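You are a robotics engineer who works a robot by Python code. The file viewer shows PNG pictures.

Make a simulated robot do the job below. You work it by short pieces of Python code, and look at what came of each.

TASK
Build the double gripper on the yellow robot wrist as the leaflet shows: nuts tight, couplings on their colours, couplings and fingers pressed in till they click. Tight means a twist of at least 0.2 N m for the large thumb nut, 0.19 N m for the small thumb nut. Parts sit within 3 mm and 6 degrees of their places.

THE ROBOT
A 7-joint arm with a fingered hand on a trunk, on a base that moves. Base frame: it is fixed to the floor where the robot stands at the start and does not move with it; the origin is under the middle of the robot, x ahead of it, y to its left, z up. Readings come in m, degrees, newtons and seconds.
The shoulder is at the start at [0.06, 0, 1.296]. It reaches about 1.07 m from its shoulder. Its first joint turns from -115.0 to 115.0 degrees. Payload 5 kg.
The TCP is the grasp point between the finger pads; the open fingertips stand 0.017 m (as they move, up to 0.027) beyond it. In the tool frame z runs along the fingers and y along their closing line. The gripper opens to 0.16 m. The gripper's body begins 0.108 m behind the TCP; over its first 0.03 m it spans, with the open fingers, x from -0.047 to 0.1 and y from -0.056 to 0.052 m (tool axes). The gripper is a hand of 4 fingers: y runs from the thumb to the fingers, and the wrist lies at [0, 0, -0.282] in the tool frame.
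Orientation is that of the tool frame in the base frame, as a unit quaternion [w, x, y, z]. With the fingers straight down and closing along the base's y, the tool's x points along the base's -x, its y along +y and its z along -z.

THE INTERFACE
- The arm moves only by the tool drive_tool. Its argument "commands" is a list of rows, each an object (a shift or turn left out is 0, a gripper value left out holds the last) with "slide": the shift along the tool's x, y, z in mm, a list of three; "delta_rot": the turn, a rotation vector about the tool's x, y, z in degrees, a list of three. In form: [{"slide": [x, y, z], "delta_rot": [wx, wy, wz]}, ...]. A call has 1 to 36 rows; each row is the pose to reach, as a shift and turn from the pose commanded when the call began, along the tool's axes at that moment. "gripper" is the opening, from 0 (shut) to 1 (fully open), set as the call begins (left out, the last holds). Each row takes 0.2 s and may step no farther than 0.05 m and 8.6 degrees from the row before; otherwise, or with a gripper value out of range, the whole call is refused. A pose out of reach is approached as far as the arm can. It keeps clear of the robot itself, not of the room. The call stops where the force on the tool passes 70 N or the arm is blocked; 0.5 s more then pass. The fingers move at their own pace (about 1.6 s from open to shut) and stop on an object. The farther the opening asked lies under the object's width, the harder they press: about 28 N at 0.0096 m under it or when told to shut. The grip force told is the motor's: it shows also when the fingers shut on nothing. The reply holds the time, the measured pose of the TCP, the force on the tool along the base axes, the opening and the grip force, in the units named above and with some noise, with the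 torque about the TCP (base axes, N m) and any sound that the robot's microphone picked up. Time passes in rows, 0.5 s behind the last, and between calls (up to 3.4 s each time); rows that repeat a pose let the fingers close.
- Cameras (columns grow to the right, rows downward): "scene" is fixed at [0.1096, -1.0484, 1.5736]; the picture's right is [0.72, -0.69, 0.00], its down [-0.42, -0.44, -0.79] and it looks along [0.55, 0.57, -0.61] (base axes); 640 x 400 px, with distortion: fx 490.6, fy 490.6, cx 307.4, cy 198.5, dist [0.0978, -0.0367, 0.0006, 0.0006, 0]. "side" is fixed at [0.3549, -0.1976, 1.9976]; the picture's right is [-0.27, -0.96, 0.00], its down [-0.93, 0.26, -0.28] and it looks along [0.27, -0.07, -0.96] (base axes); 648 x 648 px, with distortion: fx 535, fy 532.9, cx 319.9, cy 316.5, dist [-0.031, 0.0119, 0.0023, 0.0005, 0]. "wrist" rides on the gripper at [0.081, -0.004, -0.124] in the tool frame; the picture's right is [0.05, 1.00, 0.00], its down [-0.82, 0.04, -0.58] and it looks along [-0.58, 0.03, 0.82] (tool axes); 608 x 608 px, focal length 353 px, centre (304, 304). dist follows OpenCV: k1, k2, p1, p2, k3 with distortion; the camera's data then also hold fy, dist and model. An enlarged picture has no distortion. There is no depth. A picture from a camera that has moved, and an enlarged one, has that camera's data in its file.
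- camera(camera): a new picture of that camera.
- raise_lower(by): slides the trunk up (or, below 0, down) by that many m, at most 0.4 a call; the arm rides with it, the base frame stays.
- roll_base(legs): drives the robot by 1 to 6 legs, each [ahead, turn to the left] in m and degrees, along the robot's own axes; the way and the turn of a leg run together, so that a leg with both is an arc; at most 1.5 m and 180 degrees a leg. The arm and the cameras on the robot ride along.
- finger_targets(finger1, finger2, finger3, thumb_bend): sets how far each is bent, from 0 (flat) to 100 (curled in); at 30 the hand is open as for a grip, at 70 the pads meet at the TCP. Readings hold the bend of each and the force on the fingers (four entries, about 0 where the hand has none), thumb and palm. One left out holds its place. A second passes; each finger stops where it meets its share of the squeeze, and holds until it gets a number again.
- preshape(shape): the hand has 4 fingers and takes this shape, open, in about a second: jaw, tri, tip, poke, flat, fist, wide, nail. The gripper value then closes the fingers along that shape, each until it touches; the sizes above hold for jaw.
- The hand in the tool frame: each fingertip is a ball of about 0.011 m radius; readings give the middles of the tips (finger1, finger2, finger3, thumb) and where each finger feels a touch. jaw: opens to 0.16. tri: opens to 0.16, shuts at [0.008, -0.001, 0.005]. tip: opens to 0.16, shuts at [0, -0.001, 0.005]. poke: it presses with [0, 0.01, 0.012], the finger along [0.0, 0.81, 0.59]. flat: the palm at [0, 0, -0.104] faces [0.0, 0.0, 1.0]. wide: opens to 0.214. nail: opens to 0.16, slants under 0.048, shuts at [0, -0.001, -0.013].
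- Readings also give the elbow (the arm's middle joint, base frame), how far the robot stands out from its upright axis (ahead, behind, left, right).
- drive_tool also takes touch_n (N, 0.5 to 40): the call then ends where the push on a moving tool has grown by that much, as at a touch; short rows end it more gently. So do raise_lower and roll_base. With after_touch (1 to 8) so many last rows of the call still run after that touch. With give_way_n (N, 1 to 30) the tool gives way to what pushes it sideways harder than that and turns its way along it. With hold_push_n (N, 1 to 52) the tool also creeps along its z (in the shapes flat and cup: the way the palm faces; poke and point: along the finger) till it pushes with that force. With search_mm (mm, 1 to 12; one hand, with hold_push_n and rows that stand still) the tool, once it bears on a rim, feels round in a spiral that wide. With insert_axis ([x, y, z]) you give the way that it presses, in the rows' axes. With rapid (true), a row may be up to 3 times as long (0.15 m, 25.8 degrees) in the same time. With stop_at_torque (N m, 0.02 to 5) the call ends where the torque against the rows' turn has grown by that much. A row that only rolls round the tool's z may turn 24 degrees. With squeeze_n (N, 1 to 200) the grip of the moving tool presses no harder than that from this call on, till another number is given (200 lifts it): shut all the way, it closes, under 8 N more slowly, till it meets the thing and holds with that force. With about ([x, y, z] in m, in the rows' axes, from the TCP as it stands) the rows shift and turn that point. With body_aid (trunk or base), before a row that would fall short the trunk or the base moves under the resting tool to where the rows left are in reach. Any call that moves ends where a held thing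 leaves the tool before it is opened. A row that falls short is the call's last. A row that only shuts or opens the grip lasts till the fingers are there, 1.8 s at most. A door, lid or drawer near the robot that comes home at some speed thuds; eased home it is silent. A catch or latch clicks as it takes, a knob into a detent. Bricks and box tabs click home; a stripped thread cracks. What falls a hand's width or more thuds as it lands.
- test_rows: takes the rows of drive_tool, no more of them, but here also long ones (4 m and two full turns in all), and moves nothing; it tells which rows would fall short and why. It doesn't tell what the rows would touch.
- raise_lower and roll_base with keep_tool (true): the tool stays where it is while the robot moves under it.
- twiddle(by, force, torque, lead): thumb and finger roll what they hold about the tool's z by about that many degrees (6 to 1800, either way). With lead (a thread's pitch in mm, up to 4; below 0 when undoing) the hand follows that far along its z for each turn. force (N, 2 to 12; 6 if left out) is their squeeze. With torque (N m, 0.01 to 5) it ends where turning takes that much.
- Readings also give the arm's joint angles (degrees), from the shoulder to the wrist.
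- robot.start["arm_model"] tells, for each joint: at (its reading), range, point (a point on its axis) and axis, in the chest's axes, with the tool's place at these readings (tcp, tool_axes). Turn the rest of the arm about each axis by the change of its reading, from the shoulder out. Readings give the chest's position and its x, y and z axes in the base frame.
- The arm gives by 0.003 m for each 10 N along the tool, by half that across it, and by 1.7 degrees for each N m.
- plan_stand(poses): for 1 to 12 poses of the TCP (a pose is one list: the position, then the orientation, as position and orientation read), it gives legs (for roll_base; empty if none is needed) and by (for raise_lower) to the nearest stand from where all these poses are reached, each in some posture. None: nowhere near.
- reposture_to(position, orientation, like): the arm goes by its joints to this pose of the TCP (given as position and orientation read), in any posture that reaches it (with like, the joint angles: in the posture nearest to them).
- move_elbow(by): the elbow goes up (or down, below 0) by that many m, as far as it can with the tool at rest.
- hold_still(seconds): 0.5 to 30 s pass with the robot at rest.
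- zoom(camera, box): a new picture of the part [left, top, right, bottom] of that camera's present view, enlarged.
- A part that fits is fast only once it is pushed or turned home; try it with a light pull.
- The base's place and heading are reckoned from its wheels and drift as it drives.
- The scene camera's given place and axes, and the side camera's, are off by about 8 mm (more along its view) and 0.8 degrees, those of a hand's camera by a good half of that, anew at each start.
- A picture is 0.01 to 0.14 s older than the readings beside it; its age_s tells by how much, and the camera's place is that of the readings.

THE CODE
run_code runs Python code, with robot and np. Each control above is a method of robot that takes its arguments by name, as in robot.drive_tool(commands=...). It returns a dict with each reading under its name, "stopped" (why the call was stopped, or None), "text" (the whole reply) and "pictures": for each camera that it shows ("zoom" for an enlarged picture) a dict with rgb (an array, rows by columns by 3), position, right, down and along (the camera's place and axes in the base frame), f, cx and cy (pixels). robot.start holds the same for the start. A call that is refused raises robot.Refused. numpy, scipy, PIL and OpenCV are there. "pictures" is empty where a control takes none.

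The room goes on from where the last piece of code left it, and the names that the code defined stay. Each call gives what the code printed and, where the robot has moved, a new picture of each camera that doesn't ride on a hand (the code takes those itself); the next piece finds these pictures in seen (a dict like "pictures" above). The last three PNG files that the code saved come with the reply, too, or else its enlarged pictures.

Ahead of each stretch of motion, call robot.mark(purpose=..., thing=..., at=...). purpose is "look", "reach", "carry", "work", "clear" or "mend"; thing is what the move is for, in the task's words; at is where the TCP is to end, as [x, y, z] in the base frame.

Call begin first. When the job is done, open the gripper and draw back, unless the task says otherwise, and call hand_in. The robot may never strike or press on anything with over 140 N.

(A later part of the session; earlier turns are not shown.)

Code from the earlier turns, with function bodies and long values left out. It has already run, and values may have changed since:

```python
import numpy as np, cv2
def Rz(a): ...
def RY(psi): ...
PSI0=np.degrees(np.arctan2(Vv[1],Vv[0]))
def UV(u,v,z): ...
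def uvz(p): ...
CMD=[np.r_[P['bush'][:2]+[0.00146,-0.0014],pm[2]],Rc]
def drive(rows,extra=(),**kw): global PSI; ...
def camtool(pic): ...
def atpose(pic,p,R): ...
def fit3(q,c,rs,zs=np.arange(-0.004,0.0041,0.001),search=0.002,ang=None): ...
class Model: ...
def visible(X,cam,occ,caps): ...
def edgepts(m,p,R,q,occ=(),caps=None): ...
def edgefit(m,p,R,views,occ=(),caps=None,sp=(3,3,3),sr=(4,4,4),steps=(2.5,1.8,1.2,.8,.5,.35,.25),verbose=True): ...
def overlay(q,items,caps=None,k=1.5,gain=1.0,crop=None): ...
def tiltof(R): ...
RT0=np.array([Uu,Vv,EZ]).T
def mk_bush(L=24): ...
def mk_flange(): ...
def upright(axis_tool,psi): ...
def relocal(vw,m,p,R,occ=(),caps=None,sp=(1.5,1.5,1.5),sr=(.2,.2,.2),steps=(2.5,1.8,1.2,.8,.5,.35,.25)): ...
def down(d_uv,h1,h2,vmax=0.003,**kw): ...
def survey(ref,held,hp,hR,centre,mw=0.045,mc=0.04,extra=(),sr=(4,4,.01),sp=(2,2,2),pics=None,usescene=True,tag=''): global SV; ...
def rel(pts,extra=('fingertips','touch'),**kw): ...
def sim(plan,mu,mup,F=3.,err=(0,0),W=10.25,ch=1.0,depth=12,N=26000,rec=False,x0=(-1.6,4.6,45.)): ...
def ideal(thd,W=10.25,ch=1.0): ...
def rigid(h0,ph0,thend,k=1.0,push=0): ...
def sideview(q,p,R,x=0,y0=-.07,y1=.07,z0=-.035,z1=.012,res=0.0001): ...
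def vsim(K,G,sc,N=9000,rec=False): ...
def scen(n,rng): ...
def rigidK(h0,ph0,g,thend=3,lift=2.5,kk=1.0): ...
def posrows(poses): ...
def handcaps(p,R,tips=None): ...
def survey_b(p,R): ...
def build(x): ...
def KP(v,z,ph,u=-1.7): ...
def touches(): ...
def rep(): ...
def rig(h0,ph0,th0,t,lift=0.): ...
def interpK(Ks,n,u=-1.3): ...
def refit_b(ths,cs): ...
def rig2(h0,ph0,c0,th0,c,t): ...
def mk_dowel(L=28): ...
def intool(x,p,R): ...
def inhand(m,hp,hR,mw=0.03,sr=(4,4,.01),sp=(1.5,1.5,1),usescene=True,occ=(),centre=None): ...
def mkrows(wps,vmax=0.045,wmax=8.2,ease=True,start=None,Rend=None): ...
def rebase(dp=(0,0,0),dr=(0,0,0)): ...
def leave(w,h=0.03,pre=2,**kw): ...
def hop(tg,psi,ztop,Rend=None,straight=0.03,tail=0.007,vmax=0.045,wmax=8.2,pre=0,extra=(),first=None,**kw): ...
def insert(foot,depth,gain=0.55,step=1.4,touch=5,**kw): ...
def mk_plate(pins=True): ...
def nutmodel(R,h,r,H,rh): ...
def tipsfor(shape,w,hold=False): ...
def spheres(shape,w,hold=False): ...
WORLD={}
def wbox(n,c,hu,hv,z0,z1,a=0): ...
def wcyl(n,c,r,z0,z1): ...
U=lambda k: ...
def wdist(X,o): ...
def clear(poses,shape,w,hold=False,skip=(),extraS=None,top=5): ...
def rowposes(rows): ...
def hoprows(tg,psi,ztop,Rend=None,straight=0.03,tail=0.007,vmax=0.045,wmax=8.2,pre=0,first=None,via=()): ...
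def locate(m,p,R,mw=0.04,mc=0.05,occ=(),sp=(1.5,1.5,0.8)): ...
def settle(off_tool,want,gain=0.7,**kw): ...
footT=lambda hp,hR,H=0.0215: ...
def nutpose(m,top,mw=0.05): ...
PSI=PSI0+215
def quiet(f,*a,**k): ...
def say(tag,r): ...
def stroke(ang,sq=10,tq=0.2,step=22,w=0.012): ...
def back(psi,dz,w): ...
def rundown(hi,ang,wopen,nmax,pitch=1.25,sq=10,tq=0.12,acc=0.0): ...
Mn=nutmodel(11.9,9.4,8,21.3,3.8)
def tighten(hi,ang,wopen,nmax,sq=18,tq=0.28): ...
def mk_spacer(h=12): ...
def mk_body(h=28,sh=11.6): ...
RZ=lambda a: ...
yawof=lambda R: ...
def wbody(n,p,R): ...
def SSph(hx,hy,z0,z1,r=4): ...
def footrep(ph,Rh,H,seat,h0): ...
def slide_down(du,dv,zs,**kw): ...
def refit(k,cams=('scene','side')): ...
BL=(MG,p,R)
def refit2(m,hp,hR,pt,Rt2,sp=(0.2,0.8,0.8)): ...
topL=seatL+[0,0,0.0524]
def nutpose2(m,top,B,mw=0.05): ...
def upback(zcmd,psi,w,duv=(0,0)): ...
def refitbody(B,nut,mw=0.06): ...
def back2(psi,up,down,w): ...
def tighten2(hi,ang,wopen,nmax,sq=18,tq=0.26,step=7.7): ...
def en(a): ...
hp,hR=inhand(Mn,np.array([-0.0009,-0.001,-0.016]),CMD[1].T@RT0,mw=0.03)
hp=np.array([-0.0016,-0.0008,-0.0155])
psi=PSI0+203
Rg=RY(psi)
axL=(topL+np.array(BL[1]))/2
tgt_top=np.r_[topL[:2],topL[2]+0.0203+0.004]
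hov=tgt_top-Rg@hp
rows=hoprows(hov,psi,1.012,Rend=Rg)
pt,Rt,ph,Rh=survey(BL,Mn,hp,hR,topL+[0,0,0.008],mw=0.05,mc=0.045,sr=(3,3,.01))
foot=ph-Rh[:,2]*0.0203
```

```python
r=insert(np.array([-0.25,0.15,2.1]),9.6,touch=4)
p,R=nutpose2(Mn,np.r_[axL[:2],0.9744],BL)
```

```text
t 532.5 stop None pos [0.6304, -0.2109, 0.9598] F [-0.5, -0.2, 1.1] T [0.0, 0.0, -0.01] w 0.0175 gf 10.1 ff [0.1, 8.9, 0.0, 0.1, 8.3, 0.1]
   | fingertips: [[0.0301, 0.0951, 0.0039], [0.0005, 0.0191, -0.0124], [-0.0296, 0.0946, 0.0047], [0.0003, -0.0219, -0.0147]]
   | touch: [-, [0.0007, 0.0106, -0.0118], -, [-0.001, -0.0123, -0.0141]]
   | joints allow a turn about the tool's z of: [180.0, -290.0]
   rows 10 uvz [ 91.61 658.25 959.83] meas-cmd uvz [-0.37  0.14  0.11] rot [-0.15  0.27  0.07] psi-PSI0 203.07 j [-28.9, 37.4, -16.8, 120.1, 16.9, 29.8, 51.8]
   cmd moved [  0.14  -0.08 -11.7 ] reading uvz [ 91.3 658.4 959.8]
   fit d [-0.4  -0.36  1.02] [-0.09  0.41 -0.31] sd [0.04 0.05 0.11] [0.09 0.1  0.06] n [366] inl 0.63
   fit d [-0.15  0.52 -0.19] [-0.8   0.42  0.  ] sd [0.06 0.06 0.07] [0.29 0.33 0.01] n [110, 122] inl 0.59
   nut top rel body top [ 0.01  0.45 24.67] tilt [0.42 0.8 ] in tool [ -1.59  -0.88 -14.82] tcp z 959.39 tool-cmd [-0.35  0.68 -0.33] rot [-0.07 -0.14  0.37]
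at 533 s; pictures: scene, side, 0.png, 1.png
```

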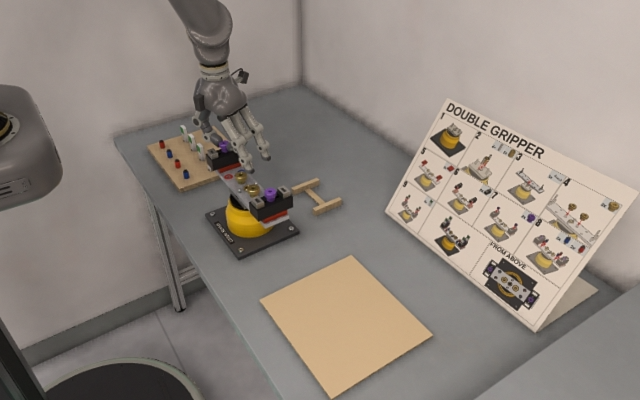

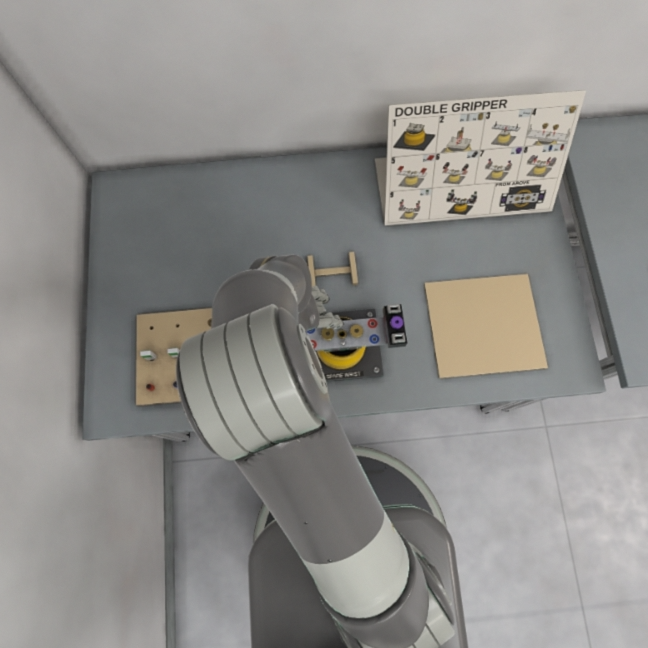

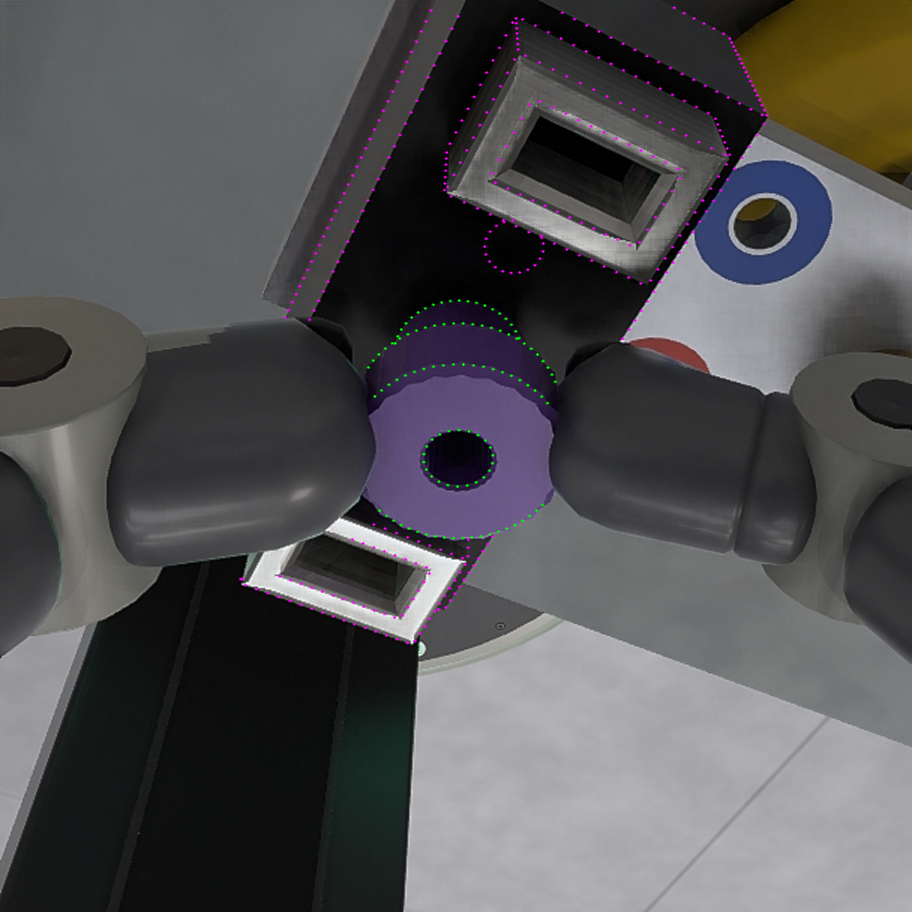

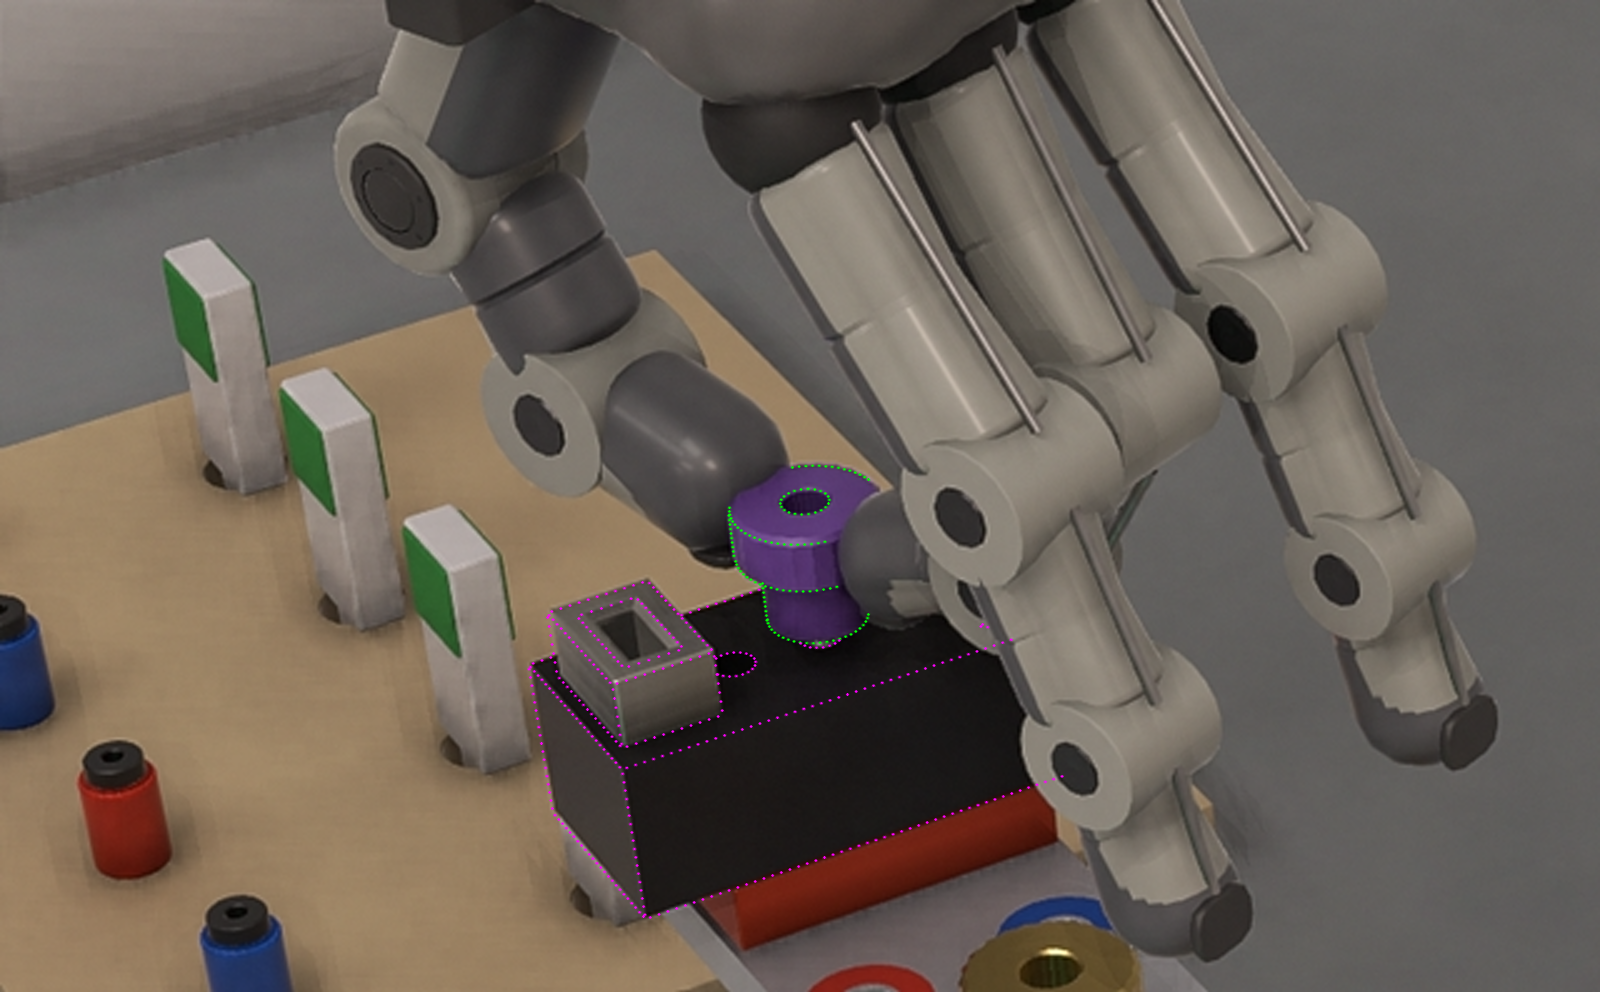

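```python
robot.mark(purpose='work',thing='small thumb nut',at=[float(x) for x in CMD[0]])
rows=[dict(slide=[0,0,0.6])]+[dict(slide=[0,0,0.6],delta_rot=[0,0,float(a)]) for a in (12.5,25,37.5,50)]
r=quiet(drive,rows,stop_at_torque=0.12);say('start',r)
print('cmd-axis',(uvz(CMD[0]-axL)*1000).round(2))
if not r['stopped']:
    off=uvz(axL-CMD[0])*1000
    d=CMD[1].T@(UV(off[0]+0.3,off[1]-0.2,0)+[0,0,965.5-CMD[0][2]*1000]);d=d.round(2)
    ang=PSI0+450-PSI;n=int(np.ceil(ang/22))
    rows=[dict(slide=[0,0,0]),dict(slide=d.tolist())]+[dict(slide=d.tolist(),delta_rot=[0,0,-float(a)]) for a in np.linspace(0,ang,n+1)[1:]]+[dict(slide=(d+[0,0,2.0]).tolist(),delta_rot=[0,0,-float(ang)])]
    r=quiet(drive,rows,gripper=0.030/0.16);say('back',r)
    p,R=nutpose2(Mn,p,BL);print(r['text'].split('\n')[14:16])
```

```text
start t 533.9 stop None psi 153.0 F [-2.6, -2.9, 2.0] Tz 0.02 w 0.0177 ff [0.0, 10.8, 0.0, 0.0, 7.0, 0.0] touch [[1.0, 11.0, -12.0], [-1.0, -12.0, -14.0]]
cmd-axis [0.41 1.64 3.04]
back t 538.9 stop None psi 450.0 F [-0.5, -0.9, 0.2] Tz -0.01 w 0.0295 ff [0.0, 0.0, 0.0, 0.1, 0.0, 0.0] touch [None, None]
   fit d [-0.84  0.57  0.18] [-0.02  0.   -0.22] sd [0.05 0.03 0.11] [0.12 0.09 0.07] n [343] inl 0.76
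   fit d [ 0.94 -0.29  0.46] [ 0.4   0.56 -0.  ] sd [0.09 0.04 0.11] [0.31 0.24 0.01] n [162, 184] inl 0.58
   nut top rel body top [ 0.95  0.16 25.13] tilt [ 0.56 -0.4 ] in tool [  0.39   0.04 -12.14] tcp z 962.53 tool-cmd [ 0.09  0.44 -0.97] rot [-0.13  0.05  0.4 ]
['trunk travel left (down, up): [-0.904, 0.086]', 'robot x, y, heading: [0.1171, -0.2238, -11.7]']
at 539 s; pictures: scene, side, 0.png, 1.png
```

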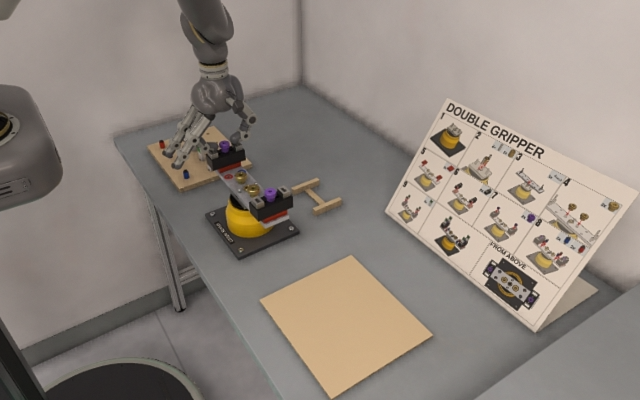

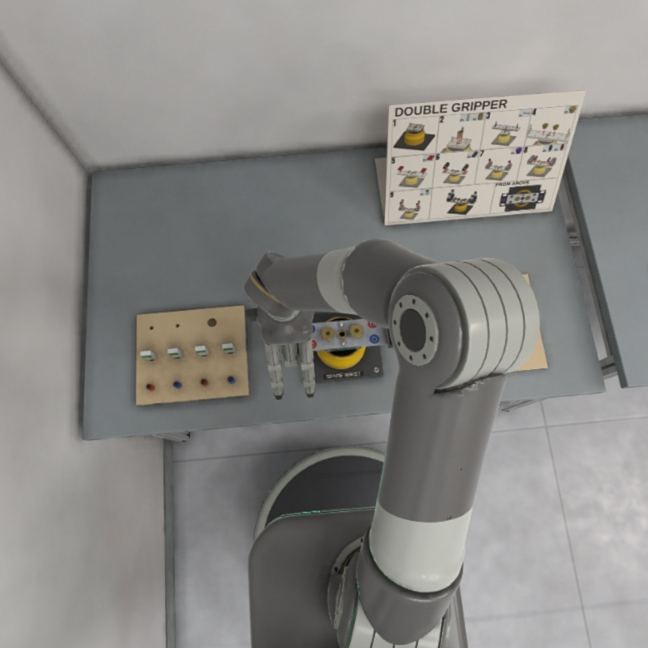

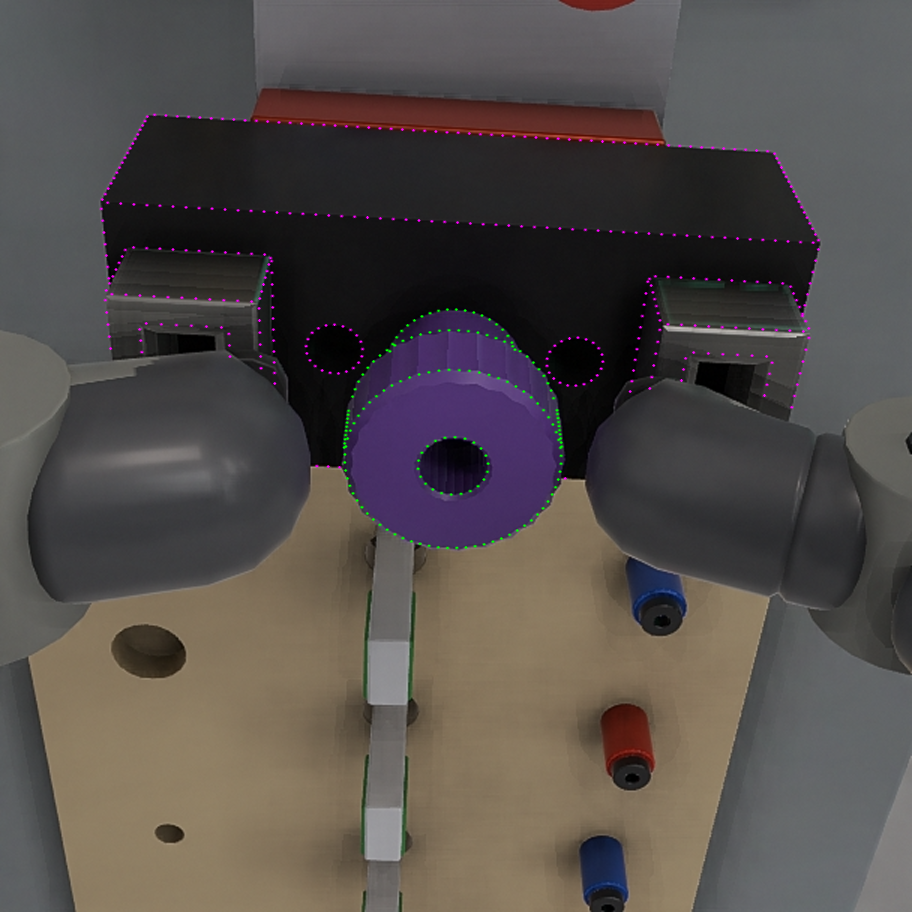

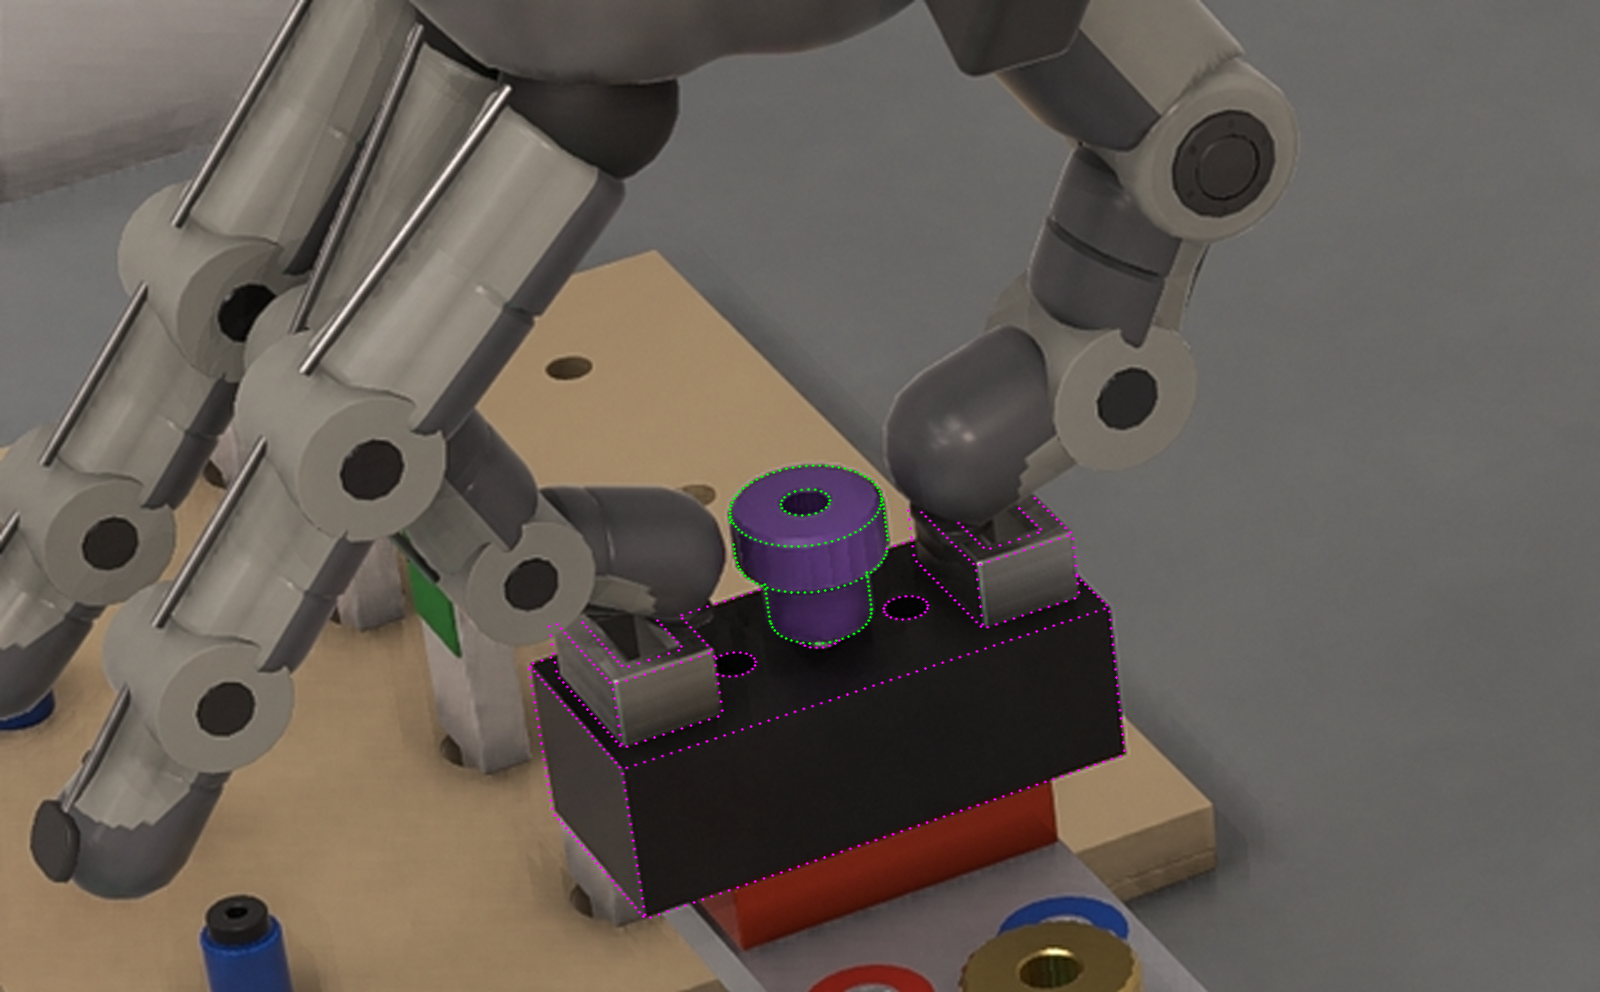

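```python
for i in range(3):
    if i:
        r=back2(PSI0+450,2.2,2.2,0.030)
        if r['stopped']: break
    r=stroke(360,sq=9,tq=0.12,step=20,w=0.010)
    p0=p;p,R=nutpose2(Mn,p-[0,0,0.001],BL)
    if r['stopped'] or abs(r['ft_torque'][2])>0.09 or p0[2]-p[2]<0.0003: break
```

```text
turn t 543.7 stop None psi 90.0 F [-2.9, -3.1, 0.1] Tz 0.02 w 0.0179 ff [0.0, 6.9, 0.1, 0.0, 5.1, 0.0] touch [[-1.0, 12.0, -10.0], [1.0, -12.0, -10.0]]
   fit d [-1.61  1.47  0.36] [-0.    0.01 -0.17] sd [0.05 0.03 0.11] [0.12 0.09 0.07] n [338] inl 0.71
   fit d [0.02 0.06 0.01] [0.05 0.52 0.  ] sd [0.09 0.05 0.12] [0.34 0.25 0.01] n [124, 146] inl 0.63
   nut top rel body top [ 0.97  0.22 24.14] tilt [ 0.52 -0.05] in tool [  0.97  -0.11 -10.03] tcp z 963.65 tool-cmd [-0.53  0.4   0.16] rot [ 0.08  0.38 -0.19]
back t 549.0 stop None psi 450.0 F [-0.2, 0.3, 0.0] Tz -0.02 w 0.0302 ff [0.0, 0.1, 0.1, 0.0, 0.0, 0.0] touch [None, None]
    z 0.9632
turn t 553.9 stop None psi 90.0 F [-2.0, 1.0, 0.3] Tz 0.02 w 0.0158 ff [0.1, 8.0, 0.1, 0.0, 4.8, 0.1] touch [[-1.0, 10.0, -9.0], [1.0, -12.0, -8.0]]
   fit d [-1.94  1.66 -0.02] [-0.01  0.01 -0.17] sd [0.05 0.03 0.11] [0.12 0.09 0.07] n [337] inl 0.72
   fit d [-0.03 -0.02 -0.05] [ 0.13  0.52 -0.  ] sd [0.09 0.06 0.12] [0.34 0.25 0.01] n [121, 147] inl 0.62
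   nut top rel body top [ 0.94  0.2  23.09] tilt [ 0.52 -0.13] in tool [ 0.42 -1.35 -8.8 ] tcp z 963.83 tool-cmd [ 0.01 -0.87  0.33] rot [ 0.04  0.33 -0.19]
back t 559.5 stop None psi 450.0 F [0.4, 0.3, -0.6] Tz 0.02 w 0.0303 ff [0.0, 0.0, 0.1, 0.0, 0.1, 0.0] touch [None, None]
    z 0.9624
turn t 564.1 stop None psi 90.0 F [-0.8, -0.3, -0.6] Tz 0.02 w 0.0167 ff [0.0, 6.3, 0.2, 0.0, 5.8, 0.0] touch [[-2.0, 10.0, -6.0], [2.0, -13.0, -6.0]]
   fit d [-1.4   0.25  0.67] [ 0.    0.06 -0.15] sd [0.05 0.03 0.11] [0.12 0.09 0.07] n [323] inl 0.73
   fit d [ 0.12 -0.02  0.16] [0.03 0.56 0.  ] sd [0.1  0.06 0.12] [0.34 0.25 0.01] n [119, 146] inl 0.58
   nut top rel body top [ 1.06  0.18 22.24] tilt [ 0.56 -0.03] in tool [-0.01 -1.22 -7.84] tcp z 963.94 tool-cmd [ 0.53 -0.78  0.44] rot [-0.11  0.54 -0.34]
at 564 s; pictures: scene, side, 0.png, 1.png
```

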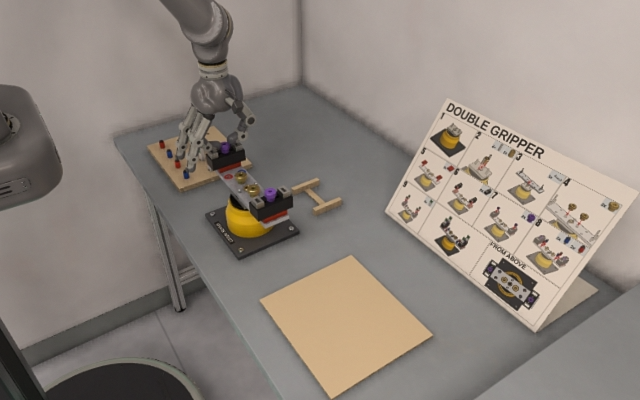

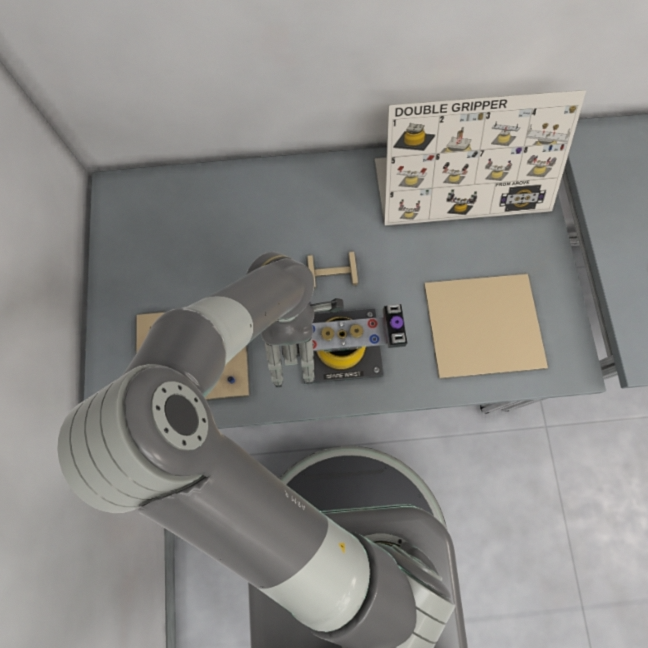

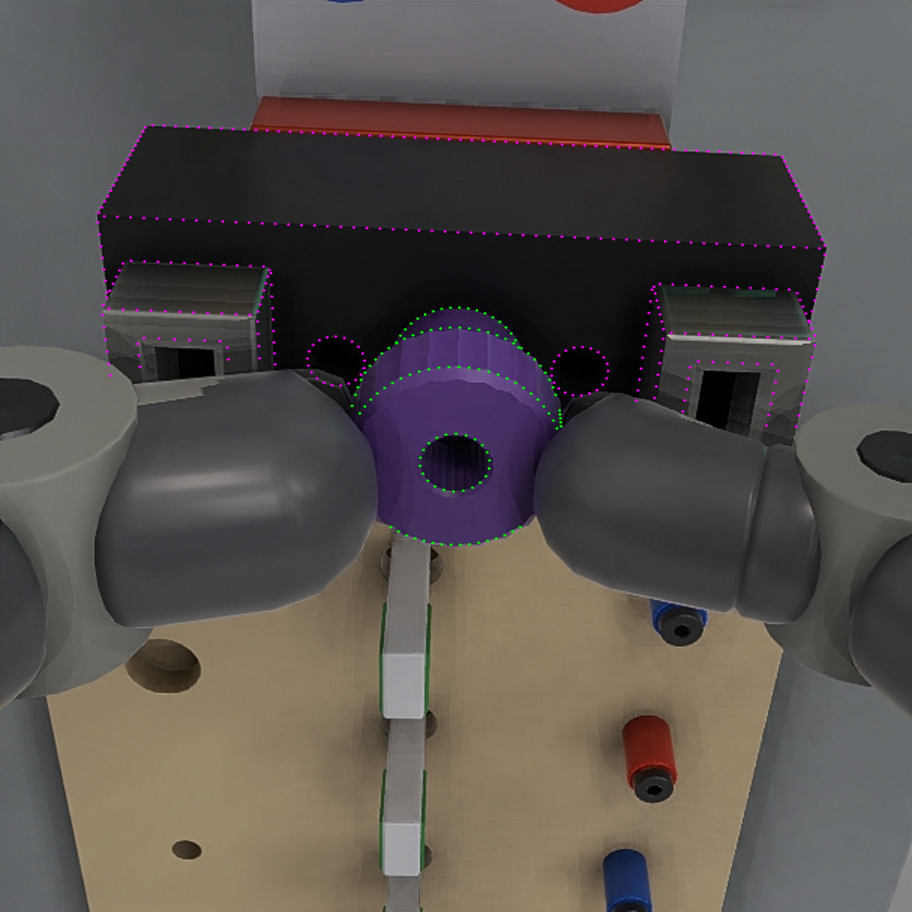

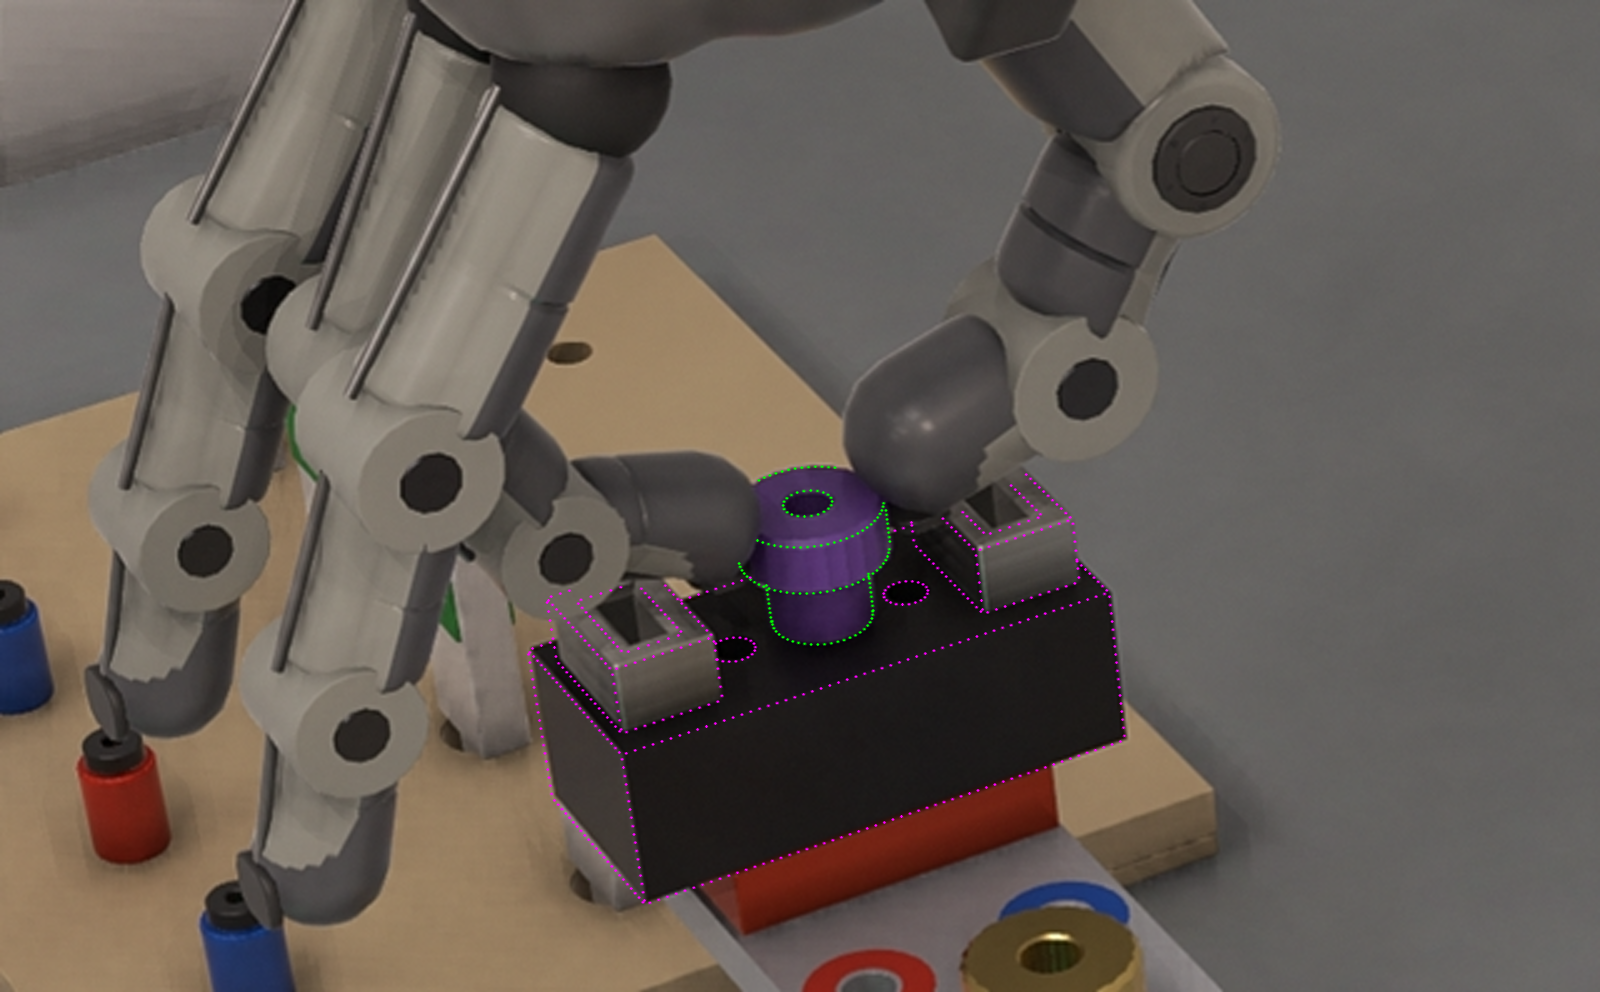

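```python
r=back2(PSI0+450,2.0,2.6,0.030)
if not r['stopped']:
    r=stroke(360,sq=10,tq=0.12,step=20,w=0.010)
    p,R=nutpose2(Mn,p-[0,0,0.001],BL)
```

```text
back t 569.5 stop None psi 450.0 F [-0.2, 1.0, -0.7] Tz 0.0 w 0.0309 ff [0.1, 0.0, 0.1, 0.0, 0.0, 0.0] touch [None, None]
    z 0.9618
turn t 574.5 stop None psi 90.0 F [-3.3, -1.7, 1.3] Tz 0.11 w 0.0151 ff [0.1, 9.4, 0.0, 0.1, 7.4, 0.1] touch [[-2.0, 12.0, -6.0], [2.0, -12.0, -5.0]]
   fit d [-0.77  0.78 -0.86] [-0.09 -0.05 -0.58] sd [0.06 0.03 0.12] [0.12 0.09 0.07] n [321] inl 0.69
   fit d [ 0.11 -0.04  0.26] [ 0.25  0.55 -0.  ] sd [0.1  0.06 0.13] [0.33 0.25 0.01] n [112, 137] inl 0.61
   nut top rel body top [ 1.17  0.13 21.5 ] tilt [ 0.55 -0.25] in tool [ 0.22 -0.84 -7.47] tcp z 963.56 tool-cmd [ 0.46 -0.41  0.66] rot [0.23 0.21 0.04]
at 575 s; pictures: scene, side, 0.png, 1.png
```

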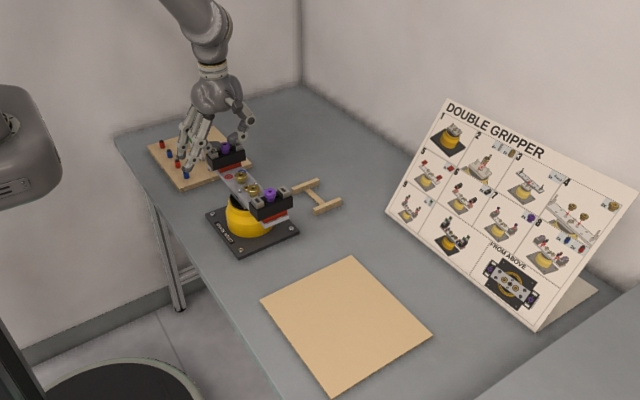

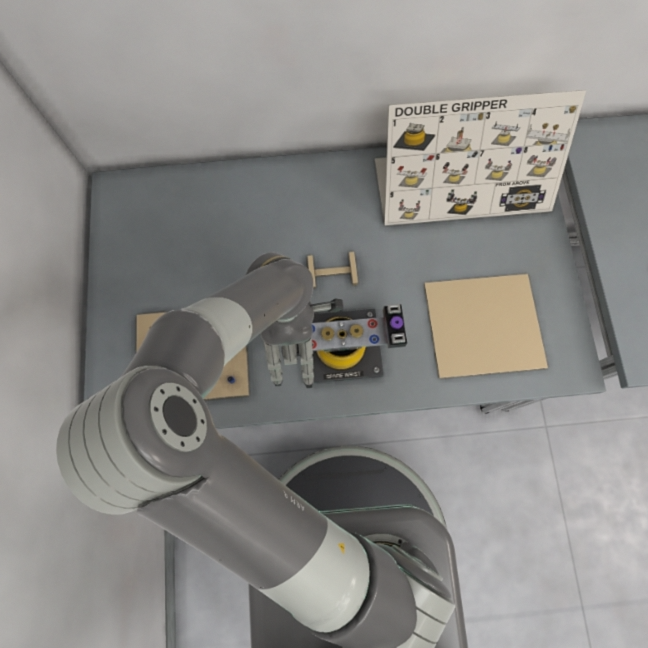

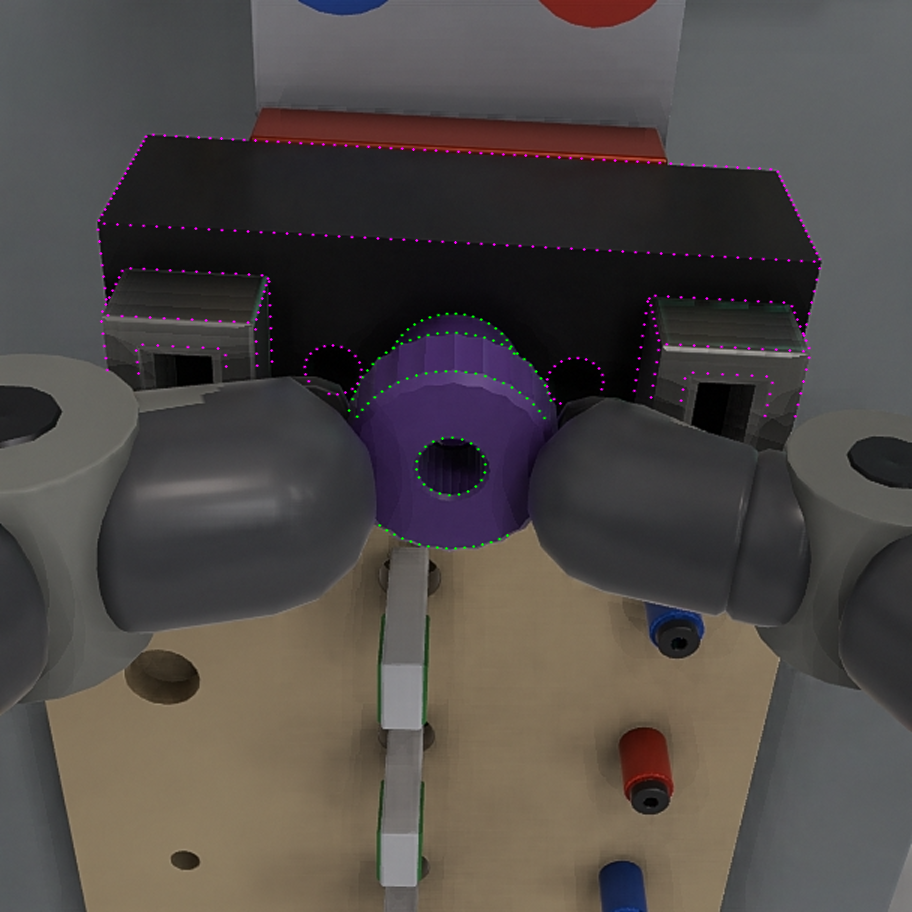

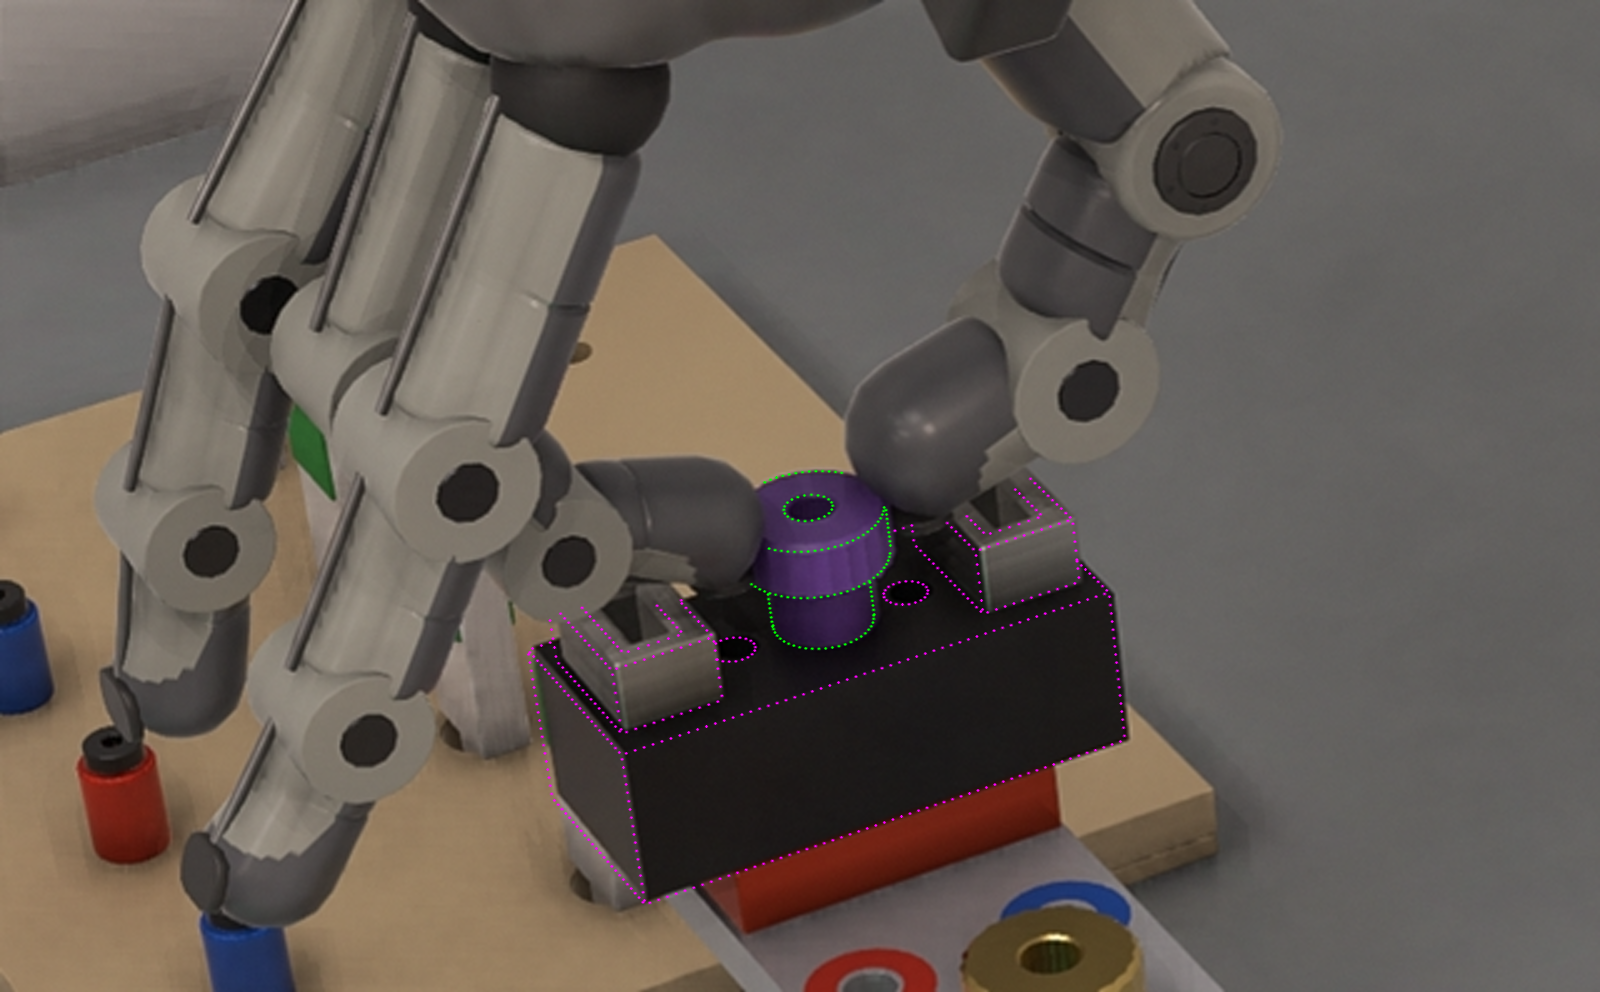

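```python
ang=PSI0+201-PSI;n=int(np.ceil(ang/22))
dz=CMD[0][2]*1000-955.3
sh=(CMD[1].T@(RY(PSI0+201)@np.array([0.6,0.8,0]))).round(2)
rows=[dict(slide=[0,0,0]),dict(slide=[0,0,-2])]+[dict(slide=[0,0,-2],delta_rot=[0,0,-float(a)]) for a in np.linspace(0,ang,n+1)[1:]]+[dict(slide=[float(sh[0]),float(sh[1]),float(z)],delta_rot=[0,0,-float(ang)]) for z in (-0.5,dz*0.55,dz)]
r=quiet(drive,rows,gripper=0.028/0.16);say('down',r)
p,R=nutpose2(Mn,np.r_[axL[:2],0.9701],BL)
```

```text
down t 578.0 stop None psi 201.0 F [0.5, -1.2, -0.5] Tz 0.01 w 0.0283 ff [0.1, 0.0, 0.1, 0.1, 0.1, 0.0] touch [None, None]
   fit d [-0.16  0.03  0.25] [-0.06  0.42 -0.74] sd [0.03 0.05 0.1 ] [0.08 0.09 0.05] n [400] inl 0.62
   fit d [0.15 0.68 0.38] [-0.61  0.92  0.  ] sd [0.05 0.05 0.06] [0.27 0.33 0.01] n [162, 147] inl 0.56
   nut top rel body top [ 0.31  0.61 20.94] tilt [0.92 0.61] in tool [  0.69   0.74 -15.83] tcp z 954.65 tool-cmd [-0.95 -0.95 -0.65] rot [-0.25 -0.58  0.61]
at 578 s; pictures: scene, side, 0.png, 1.png
```

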